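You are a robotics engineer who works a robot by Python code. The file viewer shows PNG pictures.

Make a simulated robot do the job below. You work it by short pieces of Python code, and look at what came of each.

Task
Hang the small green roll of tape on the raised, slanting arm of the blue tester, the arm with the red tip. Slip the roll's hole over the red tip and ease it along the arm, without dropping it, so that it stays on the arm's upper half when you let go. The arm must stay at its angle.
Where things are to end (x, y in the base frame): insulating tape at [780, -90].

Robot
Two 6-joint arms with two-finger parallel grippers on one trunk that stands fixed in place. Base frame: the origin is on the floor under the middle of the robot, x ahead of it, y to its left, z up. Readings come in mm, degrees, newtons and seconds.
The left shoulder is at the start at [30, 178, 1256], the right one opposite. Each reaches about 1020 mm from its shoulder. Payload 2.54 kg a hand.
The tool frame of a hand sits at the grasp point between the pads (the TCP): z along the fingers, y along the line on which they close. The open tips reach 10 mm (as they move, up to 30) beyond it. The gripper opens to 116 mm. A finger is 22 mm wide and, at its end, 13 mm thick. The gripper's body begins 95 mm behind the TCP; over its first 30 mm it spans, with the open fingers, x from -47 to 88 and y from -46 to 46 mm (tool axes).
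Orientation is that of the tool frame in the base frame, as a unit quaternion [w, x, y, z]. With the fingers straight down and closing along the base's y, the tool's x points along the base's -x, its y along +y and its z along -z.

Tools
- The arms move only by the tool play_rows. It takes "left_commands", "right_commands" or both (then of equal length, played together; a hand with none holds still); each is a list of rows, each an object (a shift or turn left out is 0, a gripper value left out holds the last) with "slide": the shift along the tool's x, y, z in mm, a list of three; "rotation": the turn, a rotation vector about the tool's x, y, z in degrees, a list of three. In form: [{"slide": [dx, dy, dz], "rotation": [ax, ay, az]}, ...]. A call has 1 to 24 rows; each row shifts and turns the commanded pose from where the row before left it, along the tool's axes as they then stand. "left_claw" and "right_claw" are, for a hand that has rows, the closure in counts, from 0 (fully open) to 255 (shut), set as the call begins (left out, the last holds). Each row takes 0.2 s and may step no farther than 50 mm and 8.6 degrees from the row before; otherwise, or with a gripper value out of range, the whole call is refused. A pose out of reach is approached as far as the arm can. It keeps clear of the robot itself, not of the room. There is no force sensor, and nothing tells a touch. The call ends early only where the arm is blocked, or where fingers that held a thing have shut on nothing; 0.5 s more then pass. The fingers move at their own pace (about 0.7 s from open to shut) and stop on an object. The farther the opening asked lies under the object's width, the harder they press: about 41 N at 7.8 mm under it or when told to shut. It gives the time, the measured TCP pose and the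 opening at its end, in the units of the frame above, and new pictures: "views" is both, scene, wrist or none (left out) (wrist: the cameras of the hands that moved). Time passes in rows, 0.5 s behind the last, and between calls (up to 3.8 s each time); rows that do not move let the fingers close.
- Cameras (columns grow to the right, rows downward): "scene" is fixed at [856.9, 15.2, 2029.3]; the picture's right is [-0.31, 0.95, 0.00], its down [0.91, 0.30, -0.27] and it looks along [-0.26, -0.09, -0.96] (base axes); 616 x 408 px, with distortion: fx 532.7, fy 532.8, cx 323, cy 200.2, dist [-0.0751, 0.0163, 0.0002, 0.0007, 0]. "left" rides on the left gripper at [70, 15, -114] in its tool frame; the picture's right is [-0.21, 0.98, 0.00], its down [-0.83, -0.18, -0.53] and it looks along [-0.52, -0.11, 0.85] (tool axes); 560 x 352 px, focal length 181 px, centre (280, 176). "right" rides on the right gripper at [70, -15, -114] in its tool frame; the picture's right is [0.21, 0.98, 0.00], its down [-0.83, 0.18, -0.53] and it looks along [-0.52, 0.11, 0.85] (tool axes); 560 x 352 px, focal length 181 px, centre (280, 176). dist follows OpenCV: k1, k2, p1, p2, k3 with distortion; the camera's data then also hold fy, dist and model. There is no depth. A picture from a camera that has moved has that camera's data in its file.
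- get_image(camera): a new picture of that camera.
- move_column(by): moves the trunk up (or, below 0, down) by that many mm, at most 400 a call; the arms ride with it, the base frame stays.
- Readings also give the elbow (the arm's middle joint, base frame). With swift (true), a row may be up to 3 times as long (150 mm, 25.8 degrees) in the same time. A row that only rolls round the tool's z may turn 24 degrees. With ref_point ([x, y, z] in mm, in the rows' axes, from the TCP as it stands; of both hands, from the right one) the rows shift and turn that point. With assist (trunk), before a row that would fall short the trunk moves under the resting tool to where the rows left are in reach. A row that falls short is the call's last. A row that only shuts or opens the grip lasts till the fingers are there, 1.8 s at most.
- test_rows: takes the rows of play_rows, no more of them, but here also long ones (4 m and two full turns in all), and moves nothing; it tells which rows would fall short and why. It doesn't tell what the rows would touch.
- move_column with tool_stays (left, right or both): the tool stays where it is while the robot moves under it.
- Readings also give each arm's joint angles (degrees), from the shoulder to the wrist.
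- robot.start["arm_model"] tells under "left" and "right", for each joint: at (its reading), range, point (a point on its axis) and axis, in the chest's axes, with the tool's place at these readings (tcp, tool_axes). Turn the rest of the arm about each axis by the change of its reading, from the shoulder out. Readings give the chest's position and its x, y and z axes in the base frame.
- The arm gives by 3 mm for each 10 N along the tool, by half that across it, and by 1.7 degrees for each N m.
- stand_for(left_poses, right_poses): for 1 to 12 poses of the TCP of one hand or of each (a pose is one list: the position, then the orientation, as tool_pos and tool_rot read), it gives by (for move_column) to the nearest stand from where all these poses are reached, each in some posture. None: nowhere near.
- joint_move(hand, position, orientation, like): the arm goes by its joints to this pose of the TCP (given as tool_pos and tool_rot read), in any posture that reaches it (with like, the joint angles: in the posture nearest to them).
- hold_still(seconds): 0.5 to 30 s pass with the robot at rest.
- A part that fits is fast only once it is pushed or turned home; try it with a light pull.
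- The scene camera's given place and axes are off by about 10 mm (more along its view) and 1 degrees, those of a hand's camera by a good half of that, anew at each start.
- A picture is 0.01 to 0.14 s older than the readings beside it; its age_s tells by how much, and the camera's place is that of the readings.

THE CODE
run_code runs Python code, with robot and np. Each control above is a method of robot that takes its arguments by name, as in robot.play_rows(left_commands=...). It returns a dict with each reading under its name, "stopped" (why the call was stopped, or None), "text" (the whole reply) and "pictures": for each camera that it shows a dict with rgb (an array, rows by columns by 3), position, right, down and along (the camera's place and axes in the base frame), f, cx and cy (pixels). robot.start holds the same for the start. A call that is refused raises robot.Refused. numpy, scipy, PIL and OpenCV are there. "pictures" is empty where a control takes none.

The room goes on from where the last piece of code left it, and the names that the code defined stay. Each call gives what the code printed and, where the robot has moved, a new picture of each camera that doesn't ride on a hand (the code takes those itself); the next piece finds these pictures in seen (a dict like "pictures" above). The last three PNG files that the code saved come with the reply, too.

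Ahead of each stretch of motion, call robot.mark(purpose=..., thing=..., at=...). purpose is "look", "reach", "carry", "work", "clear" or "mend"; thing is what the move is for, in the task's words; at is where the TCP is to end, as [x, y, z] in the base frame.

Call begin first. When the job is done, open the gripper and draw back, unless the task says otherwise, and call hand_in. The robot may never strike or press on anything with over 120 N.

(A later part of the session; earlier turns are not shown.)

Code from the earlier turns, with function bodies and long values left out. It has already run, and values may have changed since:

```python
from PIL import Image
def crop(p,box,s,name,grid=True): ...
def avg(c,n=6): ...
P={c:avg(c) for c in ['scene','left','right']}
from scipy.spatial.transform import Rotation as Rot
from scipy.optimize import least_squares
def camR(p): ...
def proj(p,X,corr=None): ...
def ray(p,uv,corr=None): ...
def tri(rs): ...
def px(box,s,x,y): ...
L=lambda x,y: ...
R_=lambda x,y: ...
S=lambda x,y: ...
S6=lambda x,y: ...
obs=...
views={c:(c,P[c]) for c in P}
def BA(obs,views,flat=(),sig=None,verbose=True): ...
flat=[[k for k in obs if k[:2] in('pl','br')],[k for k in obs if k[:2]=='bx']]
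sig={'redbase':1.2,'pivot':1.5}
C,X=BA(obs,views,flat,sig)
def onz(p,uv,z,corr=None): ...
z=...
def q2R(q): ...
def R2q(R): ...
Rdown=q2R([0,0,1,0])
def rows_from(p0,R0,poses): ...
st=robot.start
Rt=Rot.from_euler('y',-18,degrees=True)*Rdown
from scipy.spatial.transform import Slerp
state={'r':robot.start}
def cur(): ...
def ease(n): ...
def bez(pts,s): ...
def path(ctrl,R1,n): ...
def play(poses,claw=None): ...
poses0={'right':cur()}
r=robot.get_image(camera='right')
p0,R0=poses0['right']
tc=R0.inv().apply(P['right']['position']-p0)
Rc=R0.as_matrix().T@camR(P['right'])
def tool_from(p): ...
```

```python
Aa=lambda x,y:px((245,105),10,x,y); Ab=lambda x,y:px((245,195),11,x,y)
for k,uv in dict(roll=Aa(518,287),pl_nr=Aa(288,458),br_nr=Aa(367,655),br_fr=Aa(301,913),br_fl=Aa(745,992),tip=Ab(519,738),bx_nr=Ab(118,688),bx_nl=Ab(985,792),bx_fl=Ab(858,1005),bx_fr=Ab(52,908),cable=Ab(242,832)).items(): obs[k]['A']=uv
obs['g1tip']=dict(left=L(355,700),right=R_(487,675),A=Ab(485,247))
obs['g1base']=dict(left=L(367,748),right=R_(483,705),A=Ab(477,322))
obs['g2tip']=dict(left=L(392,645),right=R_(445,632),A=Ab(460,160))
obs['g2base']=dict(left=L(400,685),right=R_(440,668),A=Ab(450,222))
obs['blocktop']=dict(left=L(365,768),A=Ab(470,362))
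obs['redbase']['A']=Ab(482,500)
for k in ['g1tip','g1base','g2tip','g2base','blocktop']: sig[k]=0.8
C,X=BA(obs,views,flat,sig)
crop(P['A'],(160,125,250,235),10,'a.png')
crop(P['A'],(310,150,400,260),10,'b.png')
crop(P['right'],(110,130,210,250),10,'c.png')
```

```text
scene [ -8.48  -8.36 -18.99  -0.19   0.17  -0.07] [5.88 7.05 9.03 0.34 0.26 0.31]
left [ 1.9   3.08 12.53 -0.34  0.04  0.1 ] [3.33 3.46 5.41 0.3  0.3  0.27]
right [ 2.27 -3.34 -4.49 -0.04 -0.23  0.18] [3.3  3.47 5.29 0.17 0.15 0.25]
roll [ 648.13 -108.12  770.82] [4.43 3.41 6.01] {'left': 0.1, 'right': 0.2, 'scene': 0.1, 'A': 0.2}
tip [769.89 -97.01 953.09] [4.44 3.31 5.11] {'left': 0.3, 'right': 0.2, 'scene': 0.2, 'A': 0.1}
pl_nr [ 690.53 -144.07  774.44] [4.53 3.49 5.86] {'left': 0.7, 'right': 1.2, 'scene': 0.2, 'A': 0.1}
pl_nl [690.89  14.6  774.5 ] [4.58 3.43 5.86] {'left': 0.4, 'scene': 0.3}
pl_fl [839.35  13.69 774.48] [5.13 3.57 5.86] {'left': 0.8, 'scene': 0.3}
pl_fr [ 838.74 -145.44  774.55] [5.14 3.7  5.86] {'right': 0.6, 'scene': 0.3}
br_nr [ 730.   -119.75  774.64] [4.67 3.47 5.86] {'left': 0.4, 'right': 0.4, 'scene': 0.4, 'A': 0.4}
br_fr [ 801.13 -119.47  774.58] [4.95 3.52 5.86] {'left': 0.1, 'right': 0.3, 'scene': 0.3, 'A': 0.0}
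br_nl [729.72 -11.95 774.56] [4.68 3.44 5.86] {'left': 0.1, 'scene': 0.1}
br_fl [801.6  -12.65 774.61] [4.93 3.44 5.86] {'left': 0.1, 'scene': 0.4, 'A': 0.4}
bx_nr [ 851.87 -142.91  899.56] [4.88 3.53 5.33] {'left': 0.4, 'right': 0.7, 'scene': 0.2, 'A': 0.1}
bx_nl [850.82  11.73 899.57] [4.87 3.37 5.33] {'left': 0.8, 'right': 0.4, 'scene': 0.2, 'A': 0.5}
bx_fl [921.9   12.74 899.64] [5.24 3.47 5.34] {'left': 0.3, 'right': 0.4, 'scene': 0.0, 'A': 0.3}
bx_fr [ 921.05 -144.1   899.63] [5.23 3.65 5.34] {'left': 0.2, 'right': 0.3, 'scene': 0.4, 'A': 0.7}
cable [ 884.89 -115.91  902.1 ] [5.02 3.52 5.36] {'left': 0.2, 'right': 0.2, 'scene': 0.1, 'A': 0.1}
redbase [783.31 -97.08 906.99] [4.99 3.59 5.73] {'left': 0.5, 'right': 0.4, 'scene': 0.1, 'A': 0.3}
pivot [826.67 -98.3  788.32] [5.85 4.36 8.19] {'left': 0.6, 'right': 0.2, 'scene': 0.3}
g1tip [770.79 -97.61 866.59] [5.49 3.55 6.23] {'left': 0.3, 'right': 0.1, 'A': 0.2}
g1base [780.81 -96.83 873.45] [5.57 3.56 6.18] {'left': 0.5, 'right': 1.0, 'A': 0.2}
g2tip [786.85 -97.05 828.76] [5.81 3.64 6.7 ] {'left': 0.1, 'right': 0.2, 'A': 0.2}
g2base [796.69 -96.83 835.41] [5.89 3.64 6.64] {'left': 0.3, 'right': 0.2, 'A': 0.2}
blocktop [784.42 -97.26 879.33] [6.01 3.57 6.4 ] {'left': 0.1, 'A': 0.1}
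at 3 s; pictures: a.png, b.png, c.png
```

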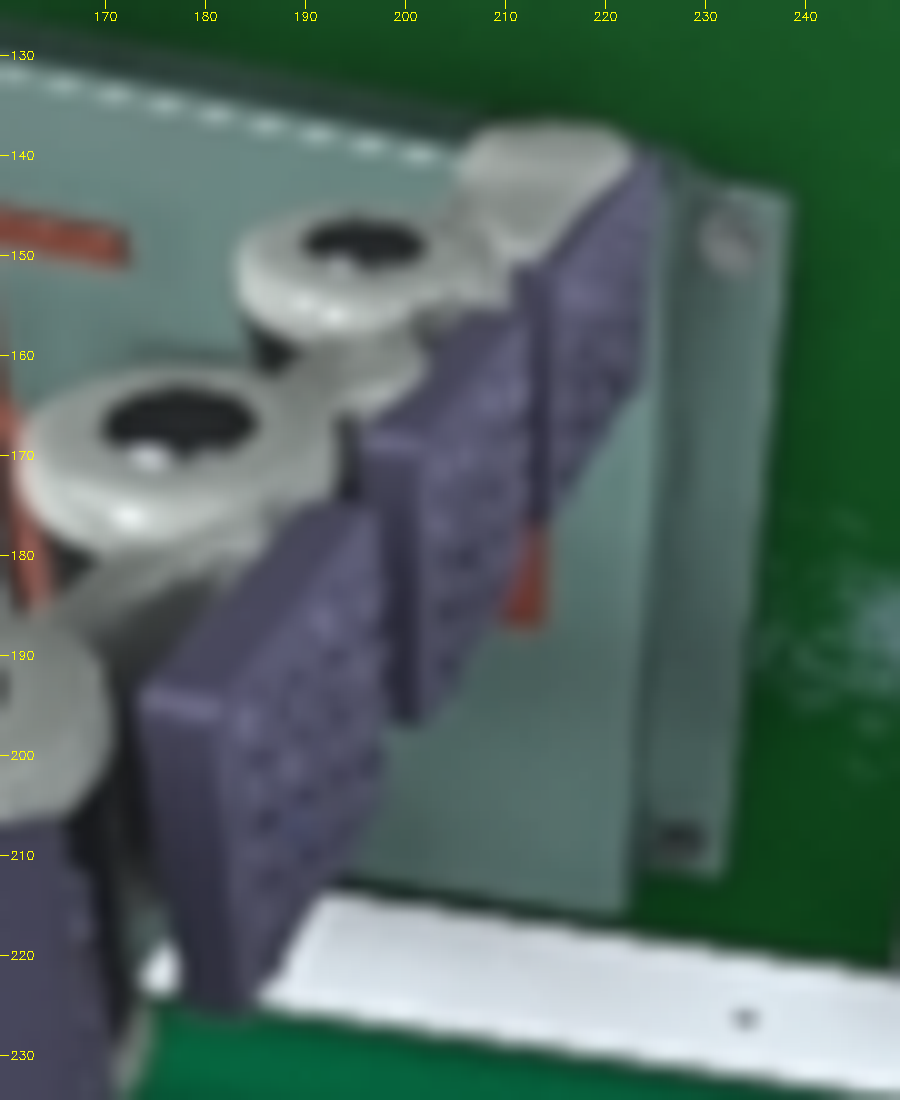

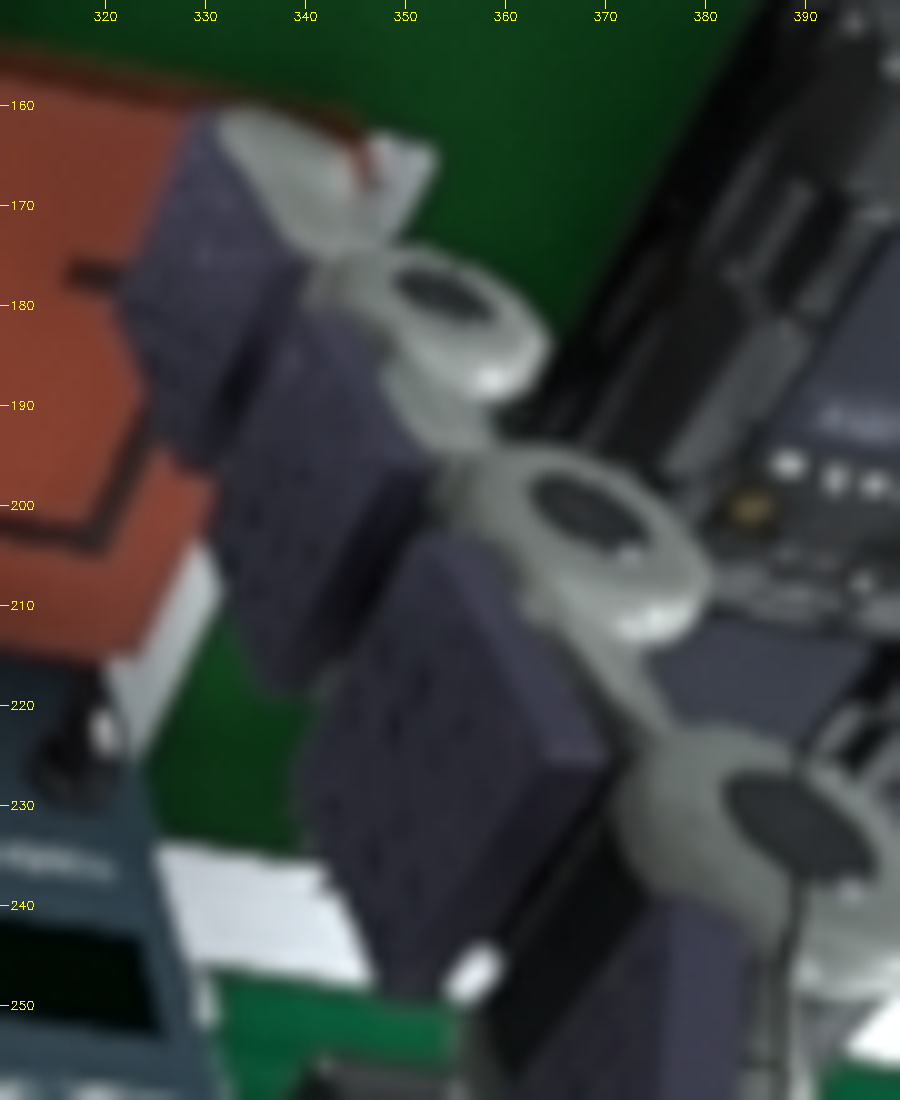

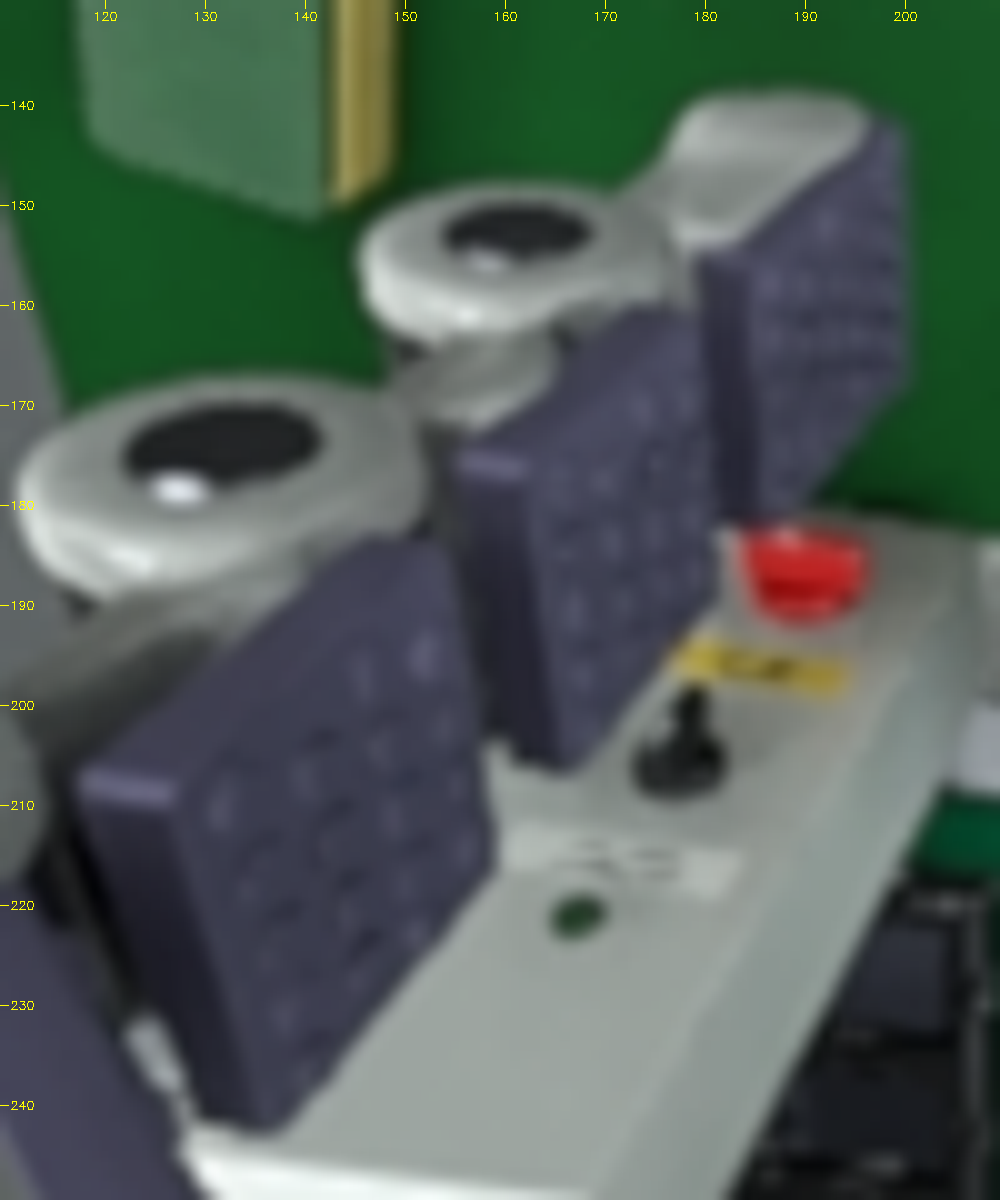

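```python
al=np.array([-70,15,114.]); al/=np.linalg.norm(al); rt=np.array([15,70,0.]); rt/=np.linalg.norm(rt); dn=np.cross(al,rt); print(rt,dn,al)
TC=dict(position=np.array([70,-15,-114.]),right=rt,down=dn,along=al,f=180.6,cx=280.,cy=176.)
print(np.round(Rdown.as_matrix().T@camR(P['right']),4).tolist(),np.round(camR(TC),4).tolist())
fobs=[(116,1,-1,px((110,130),10,903,125)),(116,-1,-1,px((110,130),10,910,380)),(116,1,1,R_(705,322)),(116,-1,1,R_(612,535)),
(86.2,1,-1,px((160,125),10,660,152)),(86.2,-1,-1,px((160,125),10,642,392)),(86.2,1,1,px((310,150),10,192,110)),(86.2,-1,1,px((310,150),10,115,305))]
def ff(x):
    r=[]
    for o,sx,sy,uv in fobs:
        r+=list((proj(TC,[sx*x[8],sy*o/2,x[6] if o>100 else x[7]],x[:6])[0]-uv)/0.5)
    r+=list(x[:3]/[4,4,6])+list((x[3:6]-C['right'][3:])/0.2)+[(x[6]-10)/1,(x[8]-11)/1]
    return np.array(r)
s=least_squares(ff,[0,0,0,0,0,0,10,20,11]); print(s.x,s.fun)
```

```text
[0.21 0.98 0.  ] [-0.83  0.18 -0.53] [-0.52  0.11  0.85]
[[0.2145, -0.8262, -0.5209], [0.9767, 0.1812, 0.1149], [-0.0005, -0.5334, 0.8459]] [[0.2095, -0.8281, -0.52], [0.9778, 0.1774, 0.1114], [0.0, -0.5318, 0.8469]]
[ 3.72 -0.25  1.29 -0.01 -0.19  0.03  9.96 23.19 10.62] [-0.22  0.95 -0.3   0.25  1.13 -0.54 -0.79 -1.11 -0.25  0.43  0.87 -1.09  0.3  -0.53 -0.68  1.54  0.93 -0.06  0.21  0.17  0.21 -0.76 -0.04 -0.38]
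at 3 s; pictures: none, as the robot has not moved
```

```python
def BA(obs,views,flat=(),sig=None,verbose=True,show=None):
    names=[k for k in obs if len(obs[k])>=2]; cams=['scene','left','right']; rv=[v for v in views if views[v][0]=='right']
    X0=np.array([tri([ray(views[v][1],uv) for v,uv in obs[k].items()])[0] for k in names])
    pri={'scene':np.array([8,8,14,.7,.7,.7]),'left':np.array([4,4,6,.45,.45,.45]),'right':np.array([4,4,6,.45,.45,.45])}
    n0=21+6*len(rv)
    def unp(x):
        C={c:x[6*i:6*i+6] for i,c in enumerate(cams)}; C['hand']=C['right'].copy()
        for i,v in enumerate(rv): C[v]=C['hand']+x[21+6*i:27+6*i]
        return C
    idx={v:[i for i,k in enumerate(names) if v in obs[k]] for v in views}
    uvs={v:np.array([obs[names[i]][v] for i in idx[v]]) for v in views}
    sg={v:np.array([sig.get(names[i],0.4) for i in idx[v]])[:,None] for v in views}
    def f(x):
        C=unp(x); X=x[n0:].reshape(-1,3); r=[]
        for v in views:
            if idx[v]: r+=list(((proj(views[v][1],X[idx[v]],C[v])-uvs[v])/sg[v]).ravel())
        for i,c in enumerate(cams): r+=list(x[6*i:6*i+6]/pri[c])
        for i,v in enumerate(rv): r+=list(x[21+6*i:27+6*i]/[.7,.7,.7,.12,.12,.12])
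        for o,sx,sy,uv in fobs: r+=list((proj(TC,[sx*x[20],sy*o/2,x[18] if o>100 else x[19]],C['hand'])[0]-uv)/0.8)
        r+=[(x[18]-10)/1,(x[20]-11)/1]
        for g in flat:
            z=np.array([X[names.index(k),2] for k in g if k in names]); r+=list((z-z.mean())/0.3)
        return np.array(r)
    x0=np.r_[np.zeros(18),10,23,11,np.zeros(6*len(rv)),X0.ravel()]
    s=least_squares(f,x0,loss='soft_l1',f_scale=2)
    sd=np.sqrt(np.diag(np.linalg.inv(s.jac.T@s.jac)))
    C=unp(s.x); X=dict(zip(names,s.x[n0:].reshape(-1,3)))
    if verbose:
        for c in C: print(c,C[c])
        print(s.x[18:21])
        for i,k in enumerate(names):
            if show is None or k in show: print(k,X[k],sd[n0+3*i:n0+3+3*i],{v:round(float(np.linalg.norm(proj(views[v][1],X[k],C[v])[0]-uv)),1) for v,uv in obs[k].items()})
    return C,X
sig.update(roll=0.25,tip=0.25)
show=['roll','tip','pivot','redbase','blocktop','g1tip','g2tip','g1base','g2base','br_nr']
C,X=BA(obs,views,flat,sig,show=show)
tc=TC['position']; Rc=camR(TC)
print(tool_from(P['right'])[0],tool_from(P['A'])[0])
# track the commanded pose rather than the noisy readings
state['cmd']=(np.array([619.2,-147.8,985.8]),Rdown)
def cur(): return state['cmd']
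def play(poses,claw=None):
    p0,R0=cur(); kw={'right_commands':rows_from(p0,R0,poses)}
    if claw is not None: kw['right_claw']=claw
    r=robot.play_rows(**kw); state['r']=r; state['cmd']=(np.array(poses[-1][0],float),poses[-1][1])
    print('stopped',r['stopped'],'t',r['time'],'cmd',state['cmd'][0],'read',r['right_tool_pos'],r['right_tool_rot'],r['right_opening'],r['right_joint angles'],r['chest position'])
    return r
def snap(n):
    P[n]=avg('right'); views[n]=('right',P[n]); poses0[n]=cur(); t,R=tool_from(P[n]); print('tool from cam',t,np.degrees((cur()[1].inv()*R).as_rotvec()))
    Image.fromarray(P[n]['rgb']).resize((1120,704),Image.BICUBIC).save('r.png')
g=X['roll']
play(path([(g[0]-2,g[1]-3,935),(g[0],g[1],868)],Rdown,6))
snap('B')
```

```text
scene [ -7.29  -5.29 -18.26  -0.3    0.15  -0.44]
left [ 4.79  4.13 16.51 -0.21  0.19 -0.14]
right [ 3.36  0.33  1.3   0.1  -0.1   0.04]
hand [ 3.37  0.06  1.24  0.13 -0.06 -0.05]
A [ 3.39 -0.38  1.08  0.17 -0.03 -0.13]
[ 9.96 23.23 10.64]
roll [ 652.21 -105.04  766.05] [1.68 1.36 3.38] {'left': 0.1, 'right': 0.0, 'scene': 0.1, 'A': 0.1}
tip [774.15 -93.35 949.  ] [2.1  1.28 2.06] {'left': 0.2, 'right': 0.1, 'scene': 0.1, 'A': 0.1}
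br_nr [ 734.41 -116.26  769.6 ] [2.12 1.49 3.31] {'left': 0.4, 'right': 0.6, 'scene': 0.4, 'A': 0.3}
redbase [787.62 -93.32 902.68] [3.02 1.91 3.32] {'left': 0.4, 'right': 0.5, 'scene': 0.2, 'A': 0.3}
pivot [831.18 -94.2  783.39] [4.05 3.08 6.66] {'left': 0.6, 'right': 0.2, 'scene': 0.3}
g1tip [775.19 -93.83 862.02] [3.72 1.85 4.09] {'left': 0.2, 'right': 0.1, 'A': 0.1}
g1base [785.24 -93.   868.87] [3.85 1.86 4.02] {'left': 0.6, 'right': 0.9, 'A': 0.1}
g2tip [791.19 -93.19 824.04] [4.11 1.99 4.75] {'left': 0.1, 'right': 0.2, 'A': 0.1}
g2base [801.06 -92.91 830.68] [4.22 2.   4.67] {'left': 0.3, 'right': 0.1, 'A': 0.2}
blocktop [788.91 -93.43 874.69] [4.47 1.87 4.37] {'left': 0.1, 'A': 0.1}
[ 509.02 -306.94 1169.24] [ 619.65 -147.48  986.16]
stopped None t 5.0 cmd [ 652.21 -105.04  868.  ] read [650.9, -103.4, 867.4] [-0.001, 0.0, 1.0, 0.0] 86.2 [-6.9, 69.3, 0.0, 144.2, 0.0, 89.9, 6.9] [3.8, 0.6, 1255.3]
tool from cam [ 651.54 -104.84  868.46] [-0.1  -0.11 -0.3 ]
at 5 s; pictures: scene, r.png
```

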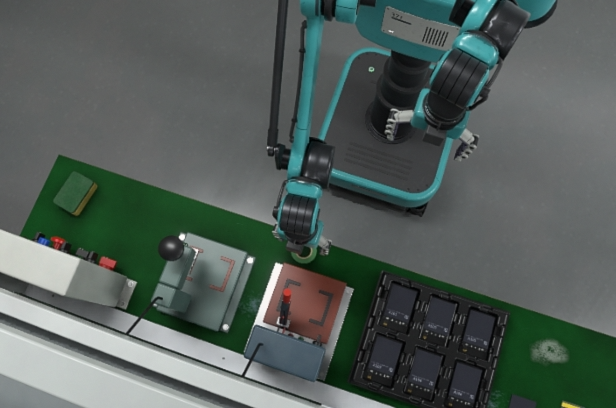

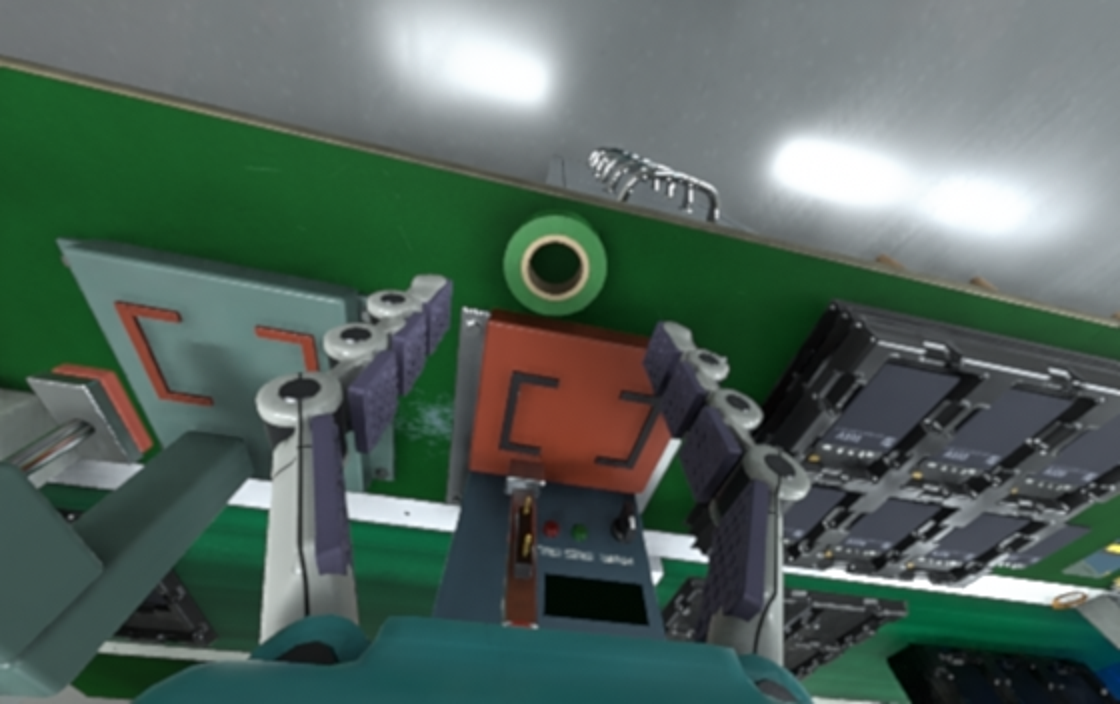

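```python
crop(P['B'],(225,90,325,200),10,'a.png')
crop(P['B'],(225,210,335,325),10,'b.png')
im=(255*(P['B']['rgb']/255.)**0.55).astype(np.uint8)
crop(im,(240,95,315,165),14,'c.png')
```

```text
at 5 s; pictures: a.png, b.png, c.png
```

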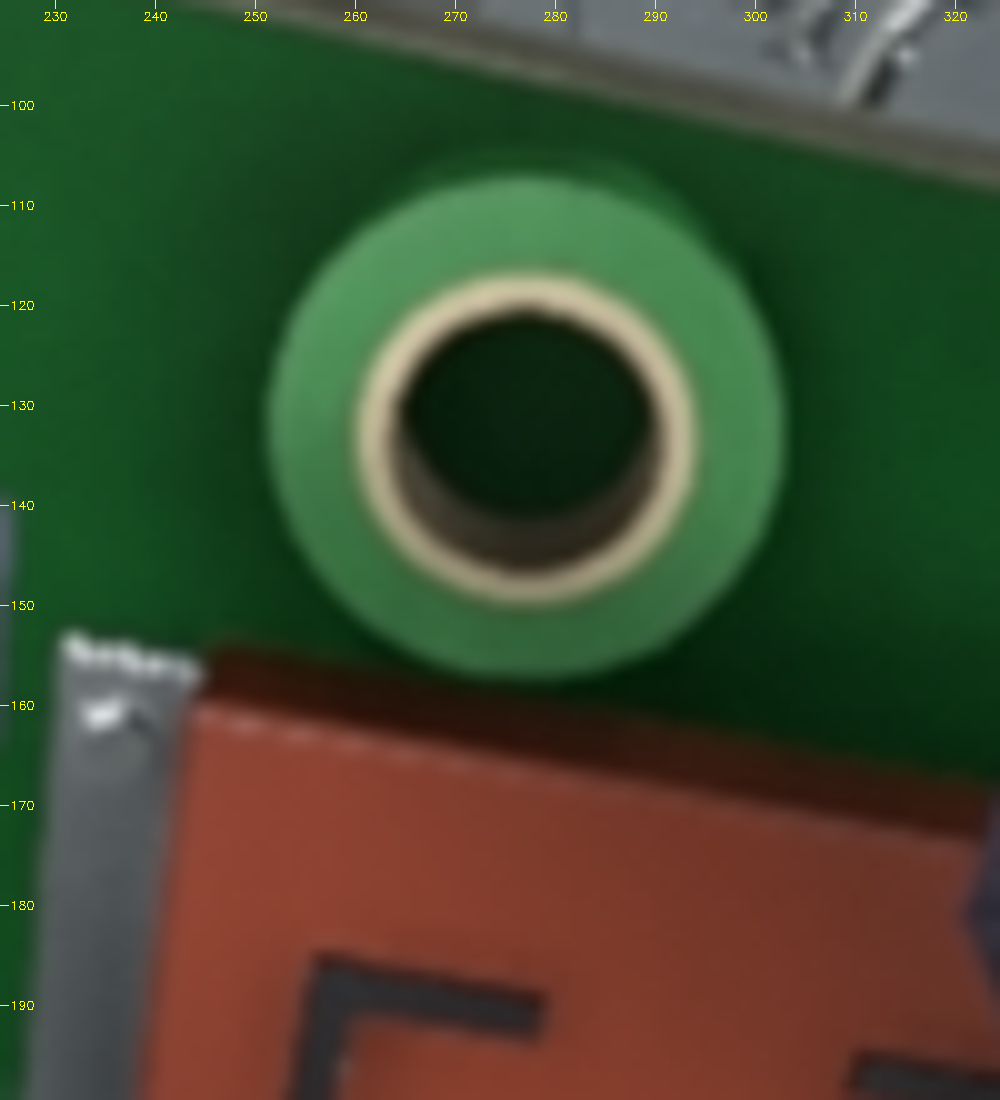

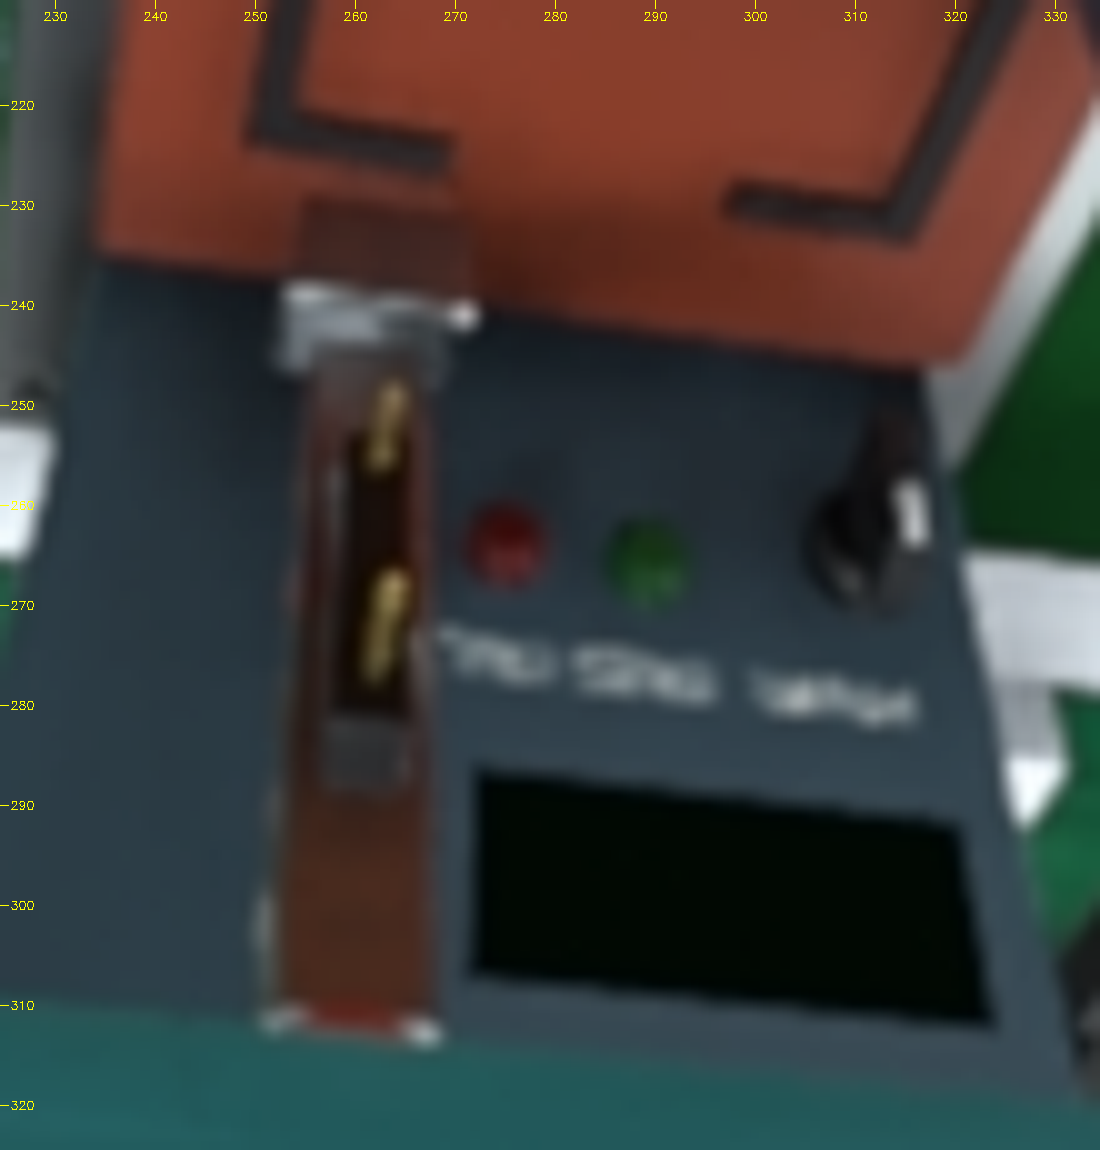

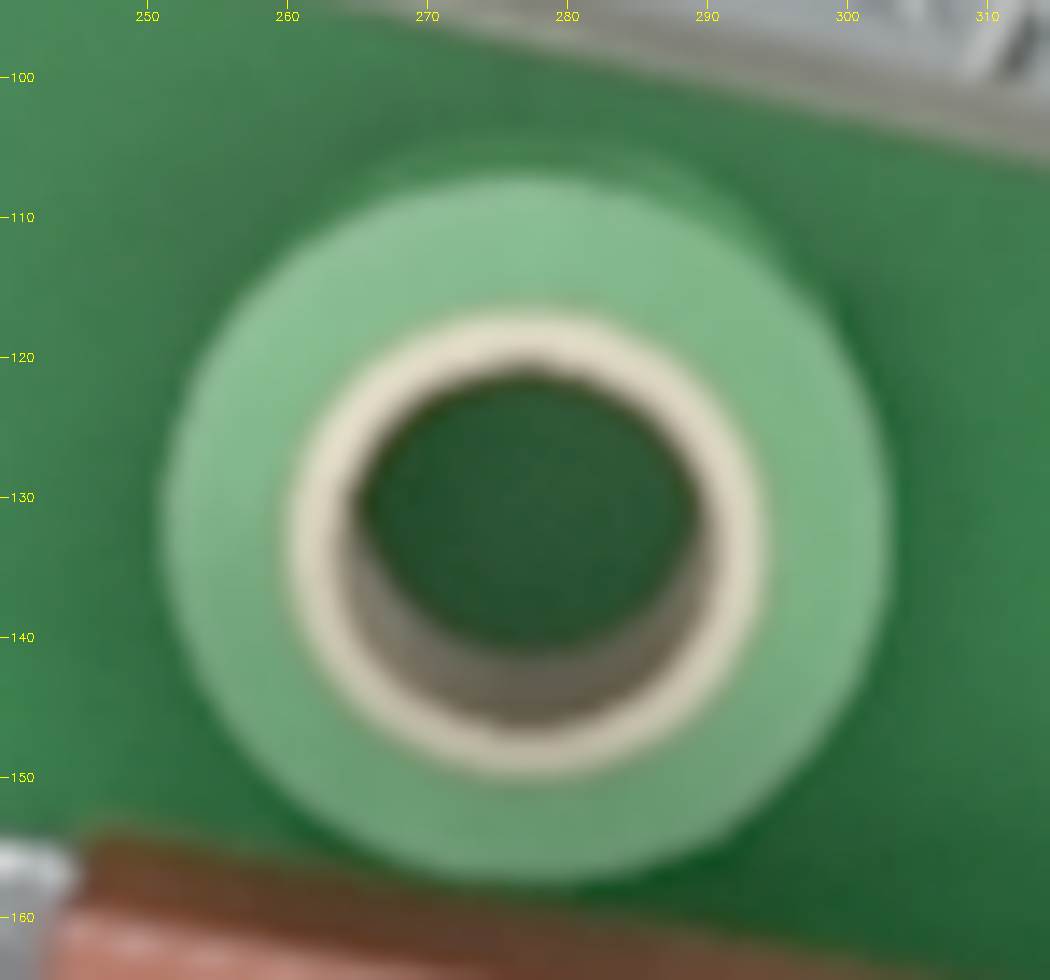

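```python
Ba=lambda x,y:px((225,90),10,x,y); Bb=lambda x,y:px((225,210),10,x,y); Bc=lambda x,y:px((240,95),14,x,y)
for k,uv in dict(roll=Ba(527,442),pl_nr=Ba(195,708),br_nr=Ba(333,985),br_fr=Bb(272,128),br_fl=Bb(898,224),g1tip=Bb(394,580),g1base=Bb(374,675),g2tip=Bb(394,390),g2base=Bb(380,465),blocktop=Bb(365,755)).items(): obs[k]['B']=uv
obs['ds1']=dict(left=L(505,880),B=Bb(468,976))
obs['ds2']=dict(left=L(740,845),A=Ab(895,648),B=Bb(998,1028))
obs['ds3']=dict(left=L(737,775),A=Ab(868,537),B=Bb(958,825))
obs['ds4']=dict(left=L(513,812),B=Bb(476,767))
obs['ledg']=dict(left=L(597,712),A=Ab(630,358),B=Bb(648,560),scene=S(508,1140))
sig['ledg']=0.7
obs['blockedge']=dict(left=L(364,757),A=Ab(472,338),B=Bb(368,717)); sig['blockedge']=0.6
show+=['blockedge']
C,X=BA(obs,views,flat,sig,show=show)
def circ(pts):
    pts=np.array(pts)[:,:2]; A=np.c_[2*pts,np.ones(len(pts))]; s=np.linalg.lstsq(A,(pts**2).sum(1),rcond=None)[0]; return s[:2],2*np.sqrt(s[2]+s[0]**2+s[1]**2)
z=X['roll'][2]
print('outer',circ([onz(P['B'],Ba(*a),z,C['B']) for a in [(267,428),(786,428),(527,177),(527,680)]]))
print('inner',circ([onz(P['B'],Ba(*a),z,C['B']) for a in [(390,438),(665,438),(527,305),(527,573)]]))
for dz in (15,17,19,21,23):
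    print(dz,[np.linalg.norm(onz(P['B'],Bc(*a),z-dz,C['B'])[:2]-X['roll'][:2]).round(1) for a in [(527,655),(420,610),(635,612),(527,135)]])
print(robot.test_rows(right_commands=rows_from(*cur(),[((652,-105,777),Rdown)]))['text'])
```

```text
scene [ -7.17  -5.26 -20.1   -0.33   0.15  -0.45]
left [ 4.82  4.31 16.81 -0.34  0.24 -0.17]
right [ 3.36 -0.06  1.29 -0.09 -0.08  0.07]
hand [ 3.34 -0.38  1.2  -0.05 -0.05 -0.01]
A [ 3.44 -0.35  1.03 -0.08 -0.01 -0.12]
B [ 3.22 -0.92  1.18  0.03 -0.08  0.02]
[ 9.96 23.18 10.65]
roll [ 653.37 -104.72  767.17] [1.12 0.85 2.52] {'left': 0.1, 'right': 0.0, 'scene': 0.1, 'A': 0.1, 'B': 0.1}
tip [775.18 -92.97 949.85] [1.49 0.92 1.63] {'left': 0.2, 'right': 0.1, 'scene': 0.1, 'A': 0.1}
br_nr [ 735.78 -115.76  771.26] [1.44 0.98 2.32] {'left': 0.4, 'right': 0.5, 'scene': 0.4, 'A': 0.2, 'B': 0.3}
redbase [788.71 -92.92 903.63] [2.58 1.65 2.94] {'left': 0.4, 'right': 0.5, 'scene': 0.2, 'A': 0.3}
pivot [832.38 -93.72 784.72] [3.59 2.85 6.27] {'left': 0.6, 'right': 0.2, 'scene': 0.3}
g1tip [776.17 -93.23 863.27] [3.02 1.19 2.65] {'left': 0.3, 'right': 0.2, 'A': 0.1, 'B': 0.1}
g1base [787.26 -92.85 868.37] [3.13 1.21 2.57] {'left': 0.7, 'right': 0.8, 'A': 0.5, 'B': 0.4}
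g2tip [791.22 -93.12 827.51] [3.54 1.32 3.4 ] {'left': 0.4, 'right': 0.4, 'A': 0.3, 'B': 0.4}
g2base [802.2  -92.77 831.92] [3.55 1.34 3.23] {'left': 0.3, 'right': 0.1, 'A': 0.3, 'B': 0.2}
blocktop [790.28 -93.03 875.38] [3.45 1.2  2.6 ] {'left': 0.2, 'A': 0.1, 'B': 0.0}
blockedge [788.17 -93.25 872.37] [2.77 1.08 2.3 ] {'left': 0.3, 'A': 0.2, 'B': 0.1}
outer (array([ 654.04, -104.7 ]), np.float64(63.07382018220033))
inner (array([ 653.62, -104.68]), np.float64(33.5700537402013))
15 [np.float64(15.6), np.float64(15.3), np.float64(14.9), np.float64(31.3)]
17 [np.float64(16.3), np.float64(15.9), np.float64(15.5), np.float64(30.9)]
19 [np.float64(17.1), np.float64(16.6), np.float64(16.1), np.float64(30.6)]
21 [np.float64(17.9), np.float64(17.2), np.float64(16.8), np.float64(30.2)]
23 [np.float64(18.7), np.float64(17.9), np.float64(17.4), np.float64(29.8)]
every row is in reach
at 5 s; pictures: scene
```

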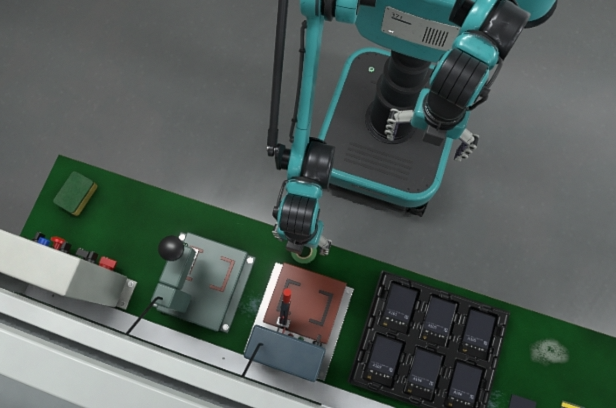

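```python
robot.mark(purpose='reach',thing='small green roll of tape',at=[654,-105,781])
play(path([(654.0,-104.8,780.5)],Rdown,6))
snap('G0')
crop(P['G0'],(210,105,350,215),8,'a.png')
print(proj(P['G0'],X['roll'],C['hand']))
```

```text
stopped None t 6.7 cmd [ 654.  -104.8  780.5] read [652.9, -103.3, 781.4] [-0.001, 0.0, 1.0, 0.0] 86.2 [-6.9, 82.0, 0.0, 147.7, 0.0, 89.9, 6.9] [3.9, 0.6, 1255.3]
tool from cam [ 653.27 -103.21  782.1 ] [-0.12  0.03 -0.28]
[[274.15 166.24]]
at 7 s; pictures: scene, r.png, a.png
```

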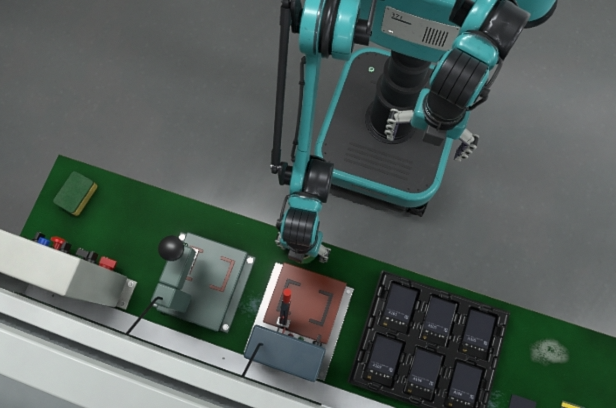

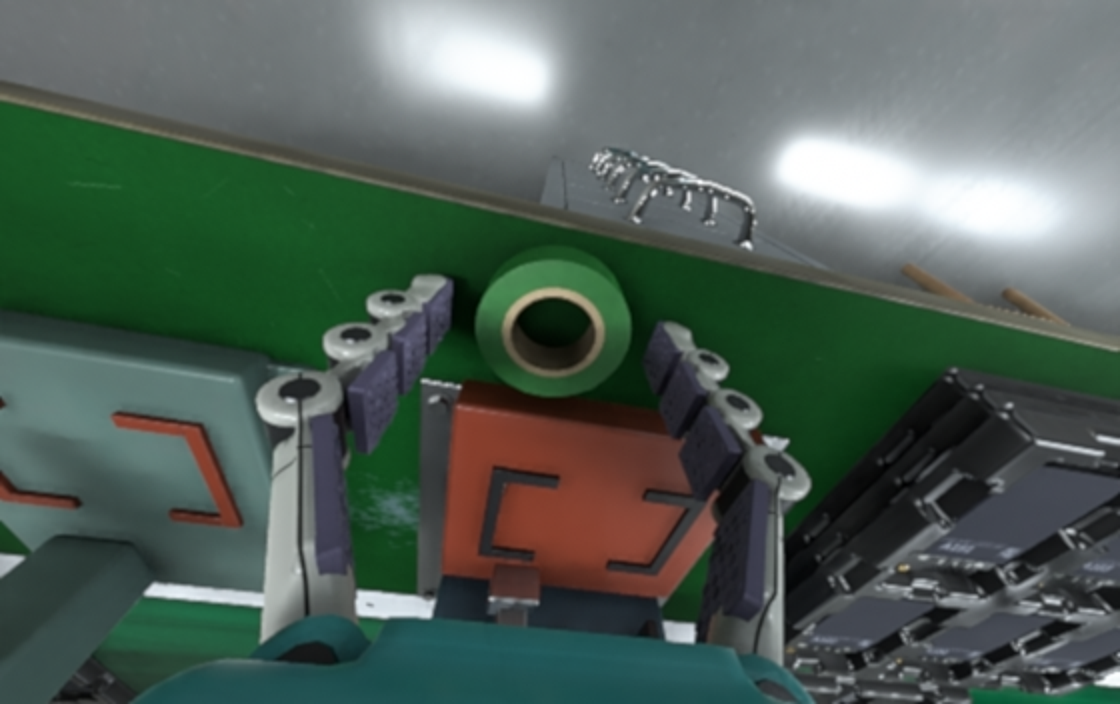

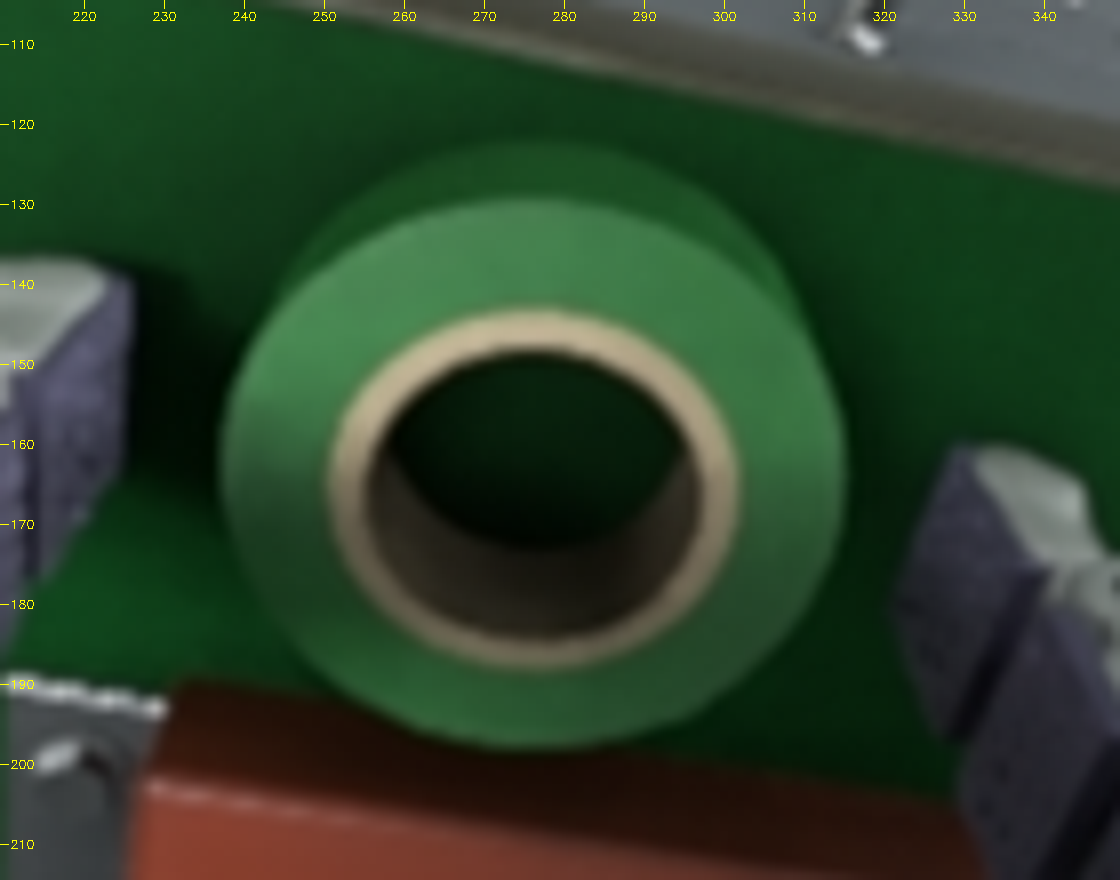

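```python
play([cur()],claw=134)
snap('G1')
crop(P['G1'],(210,105,350,215),8,'a.png')
crop(P['G0'],(205,180,365,320),7,'b.png')
```

```text
stopped None t 8.1 cmd [ 654.  -104.8  780.5] read [653.3, -103.5, 781.7] [0.002, 0.0, 1.0, 0.001] 60.0 [-6.8, 81.9, 0.0, 147.9, 0.0, 89.6, 6.8] [3.8, 0.5, 1255.3]
tool from cam [ 653.29 -106.08  781.97] [-0.12 -0.44 -0.3 ]
at 8 s; pictures: scene, r.png, a.png, b.png
```

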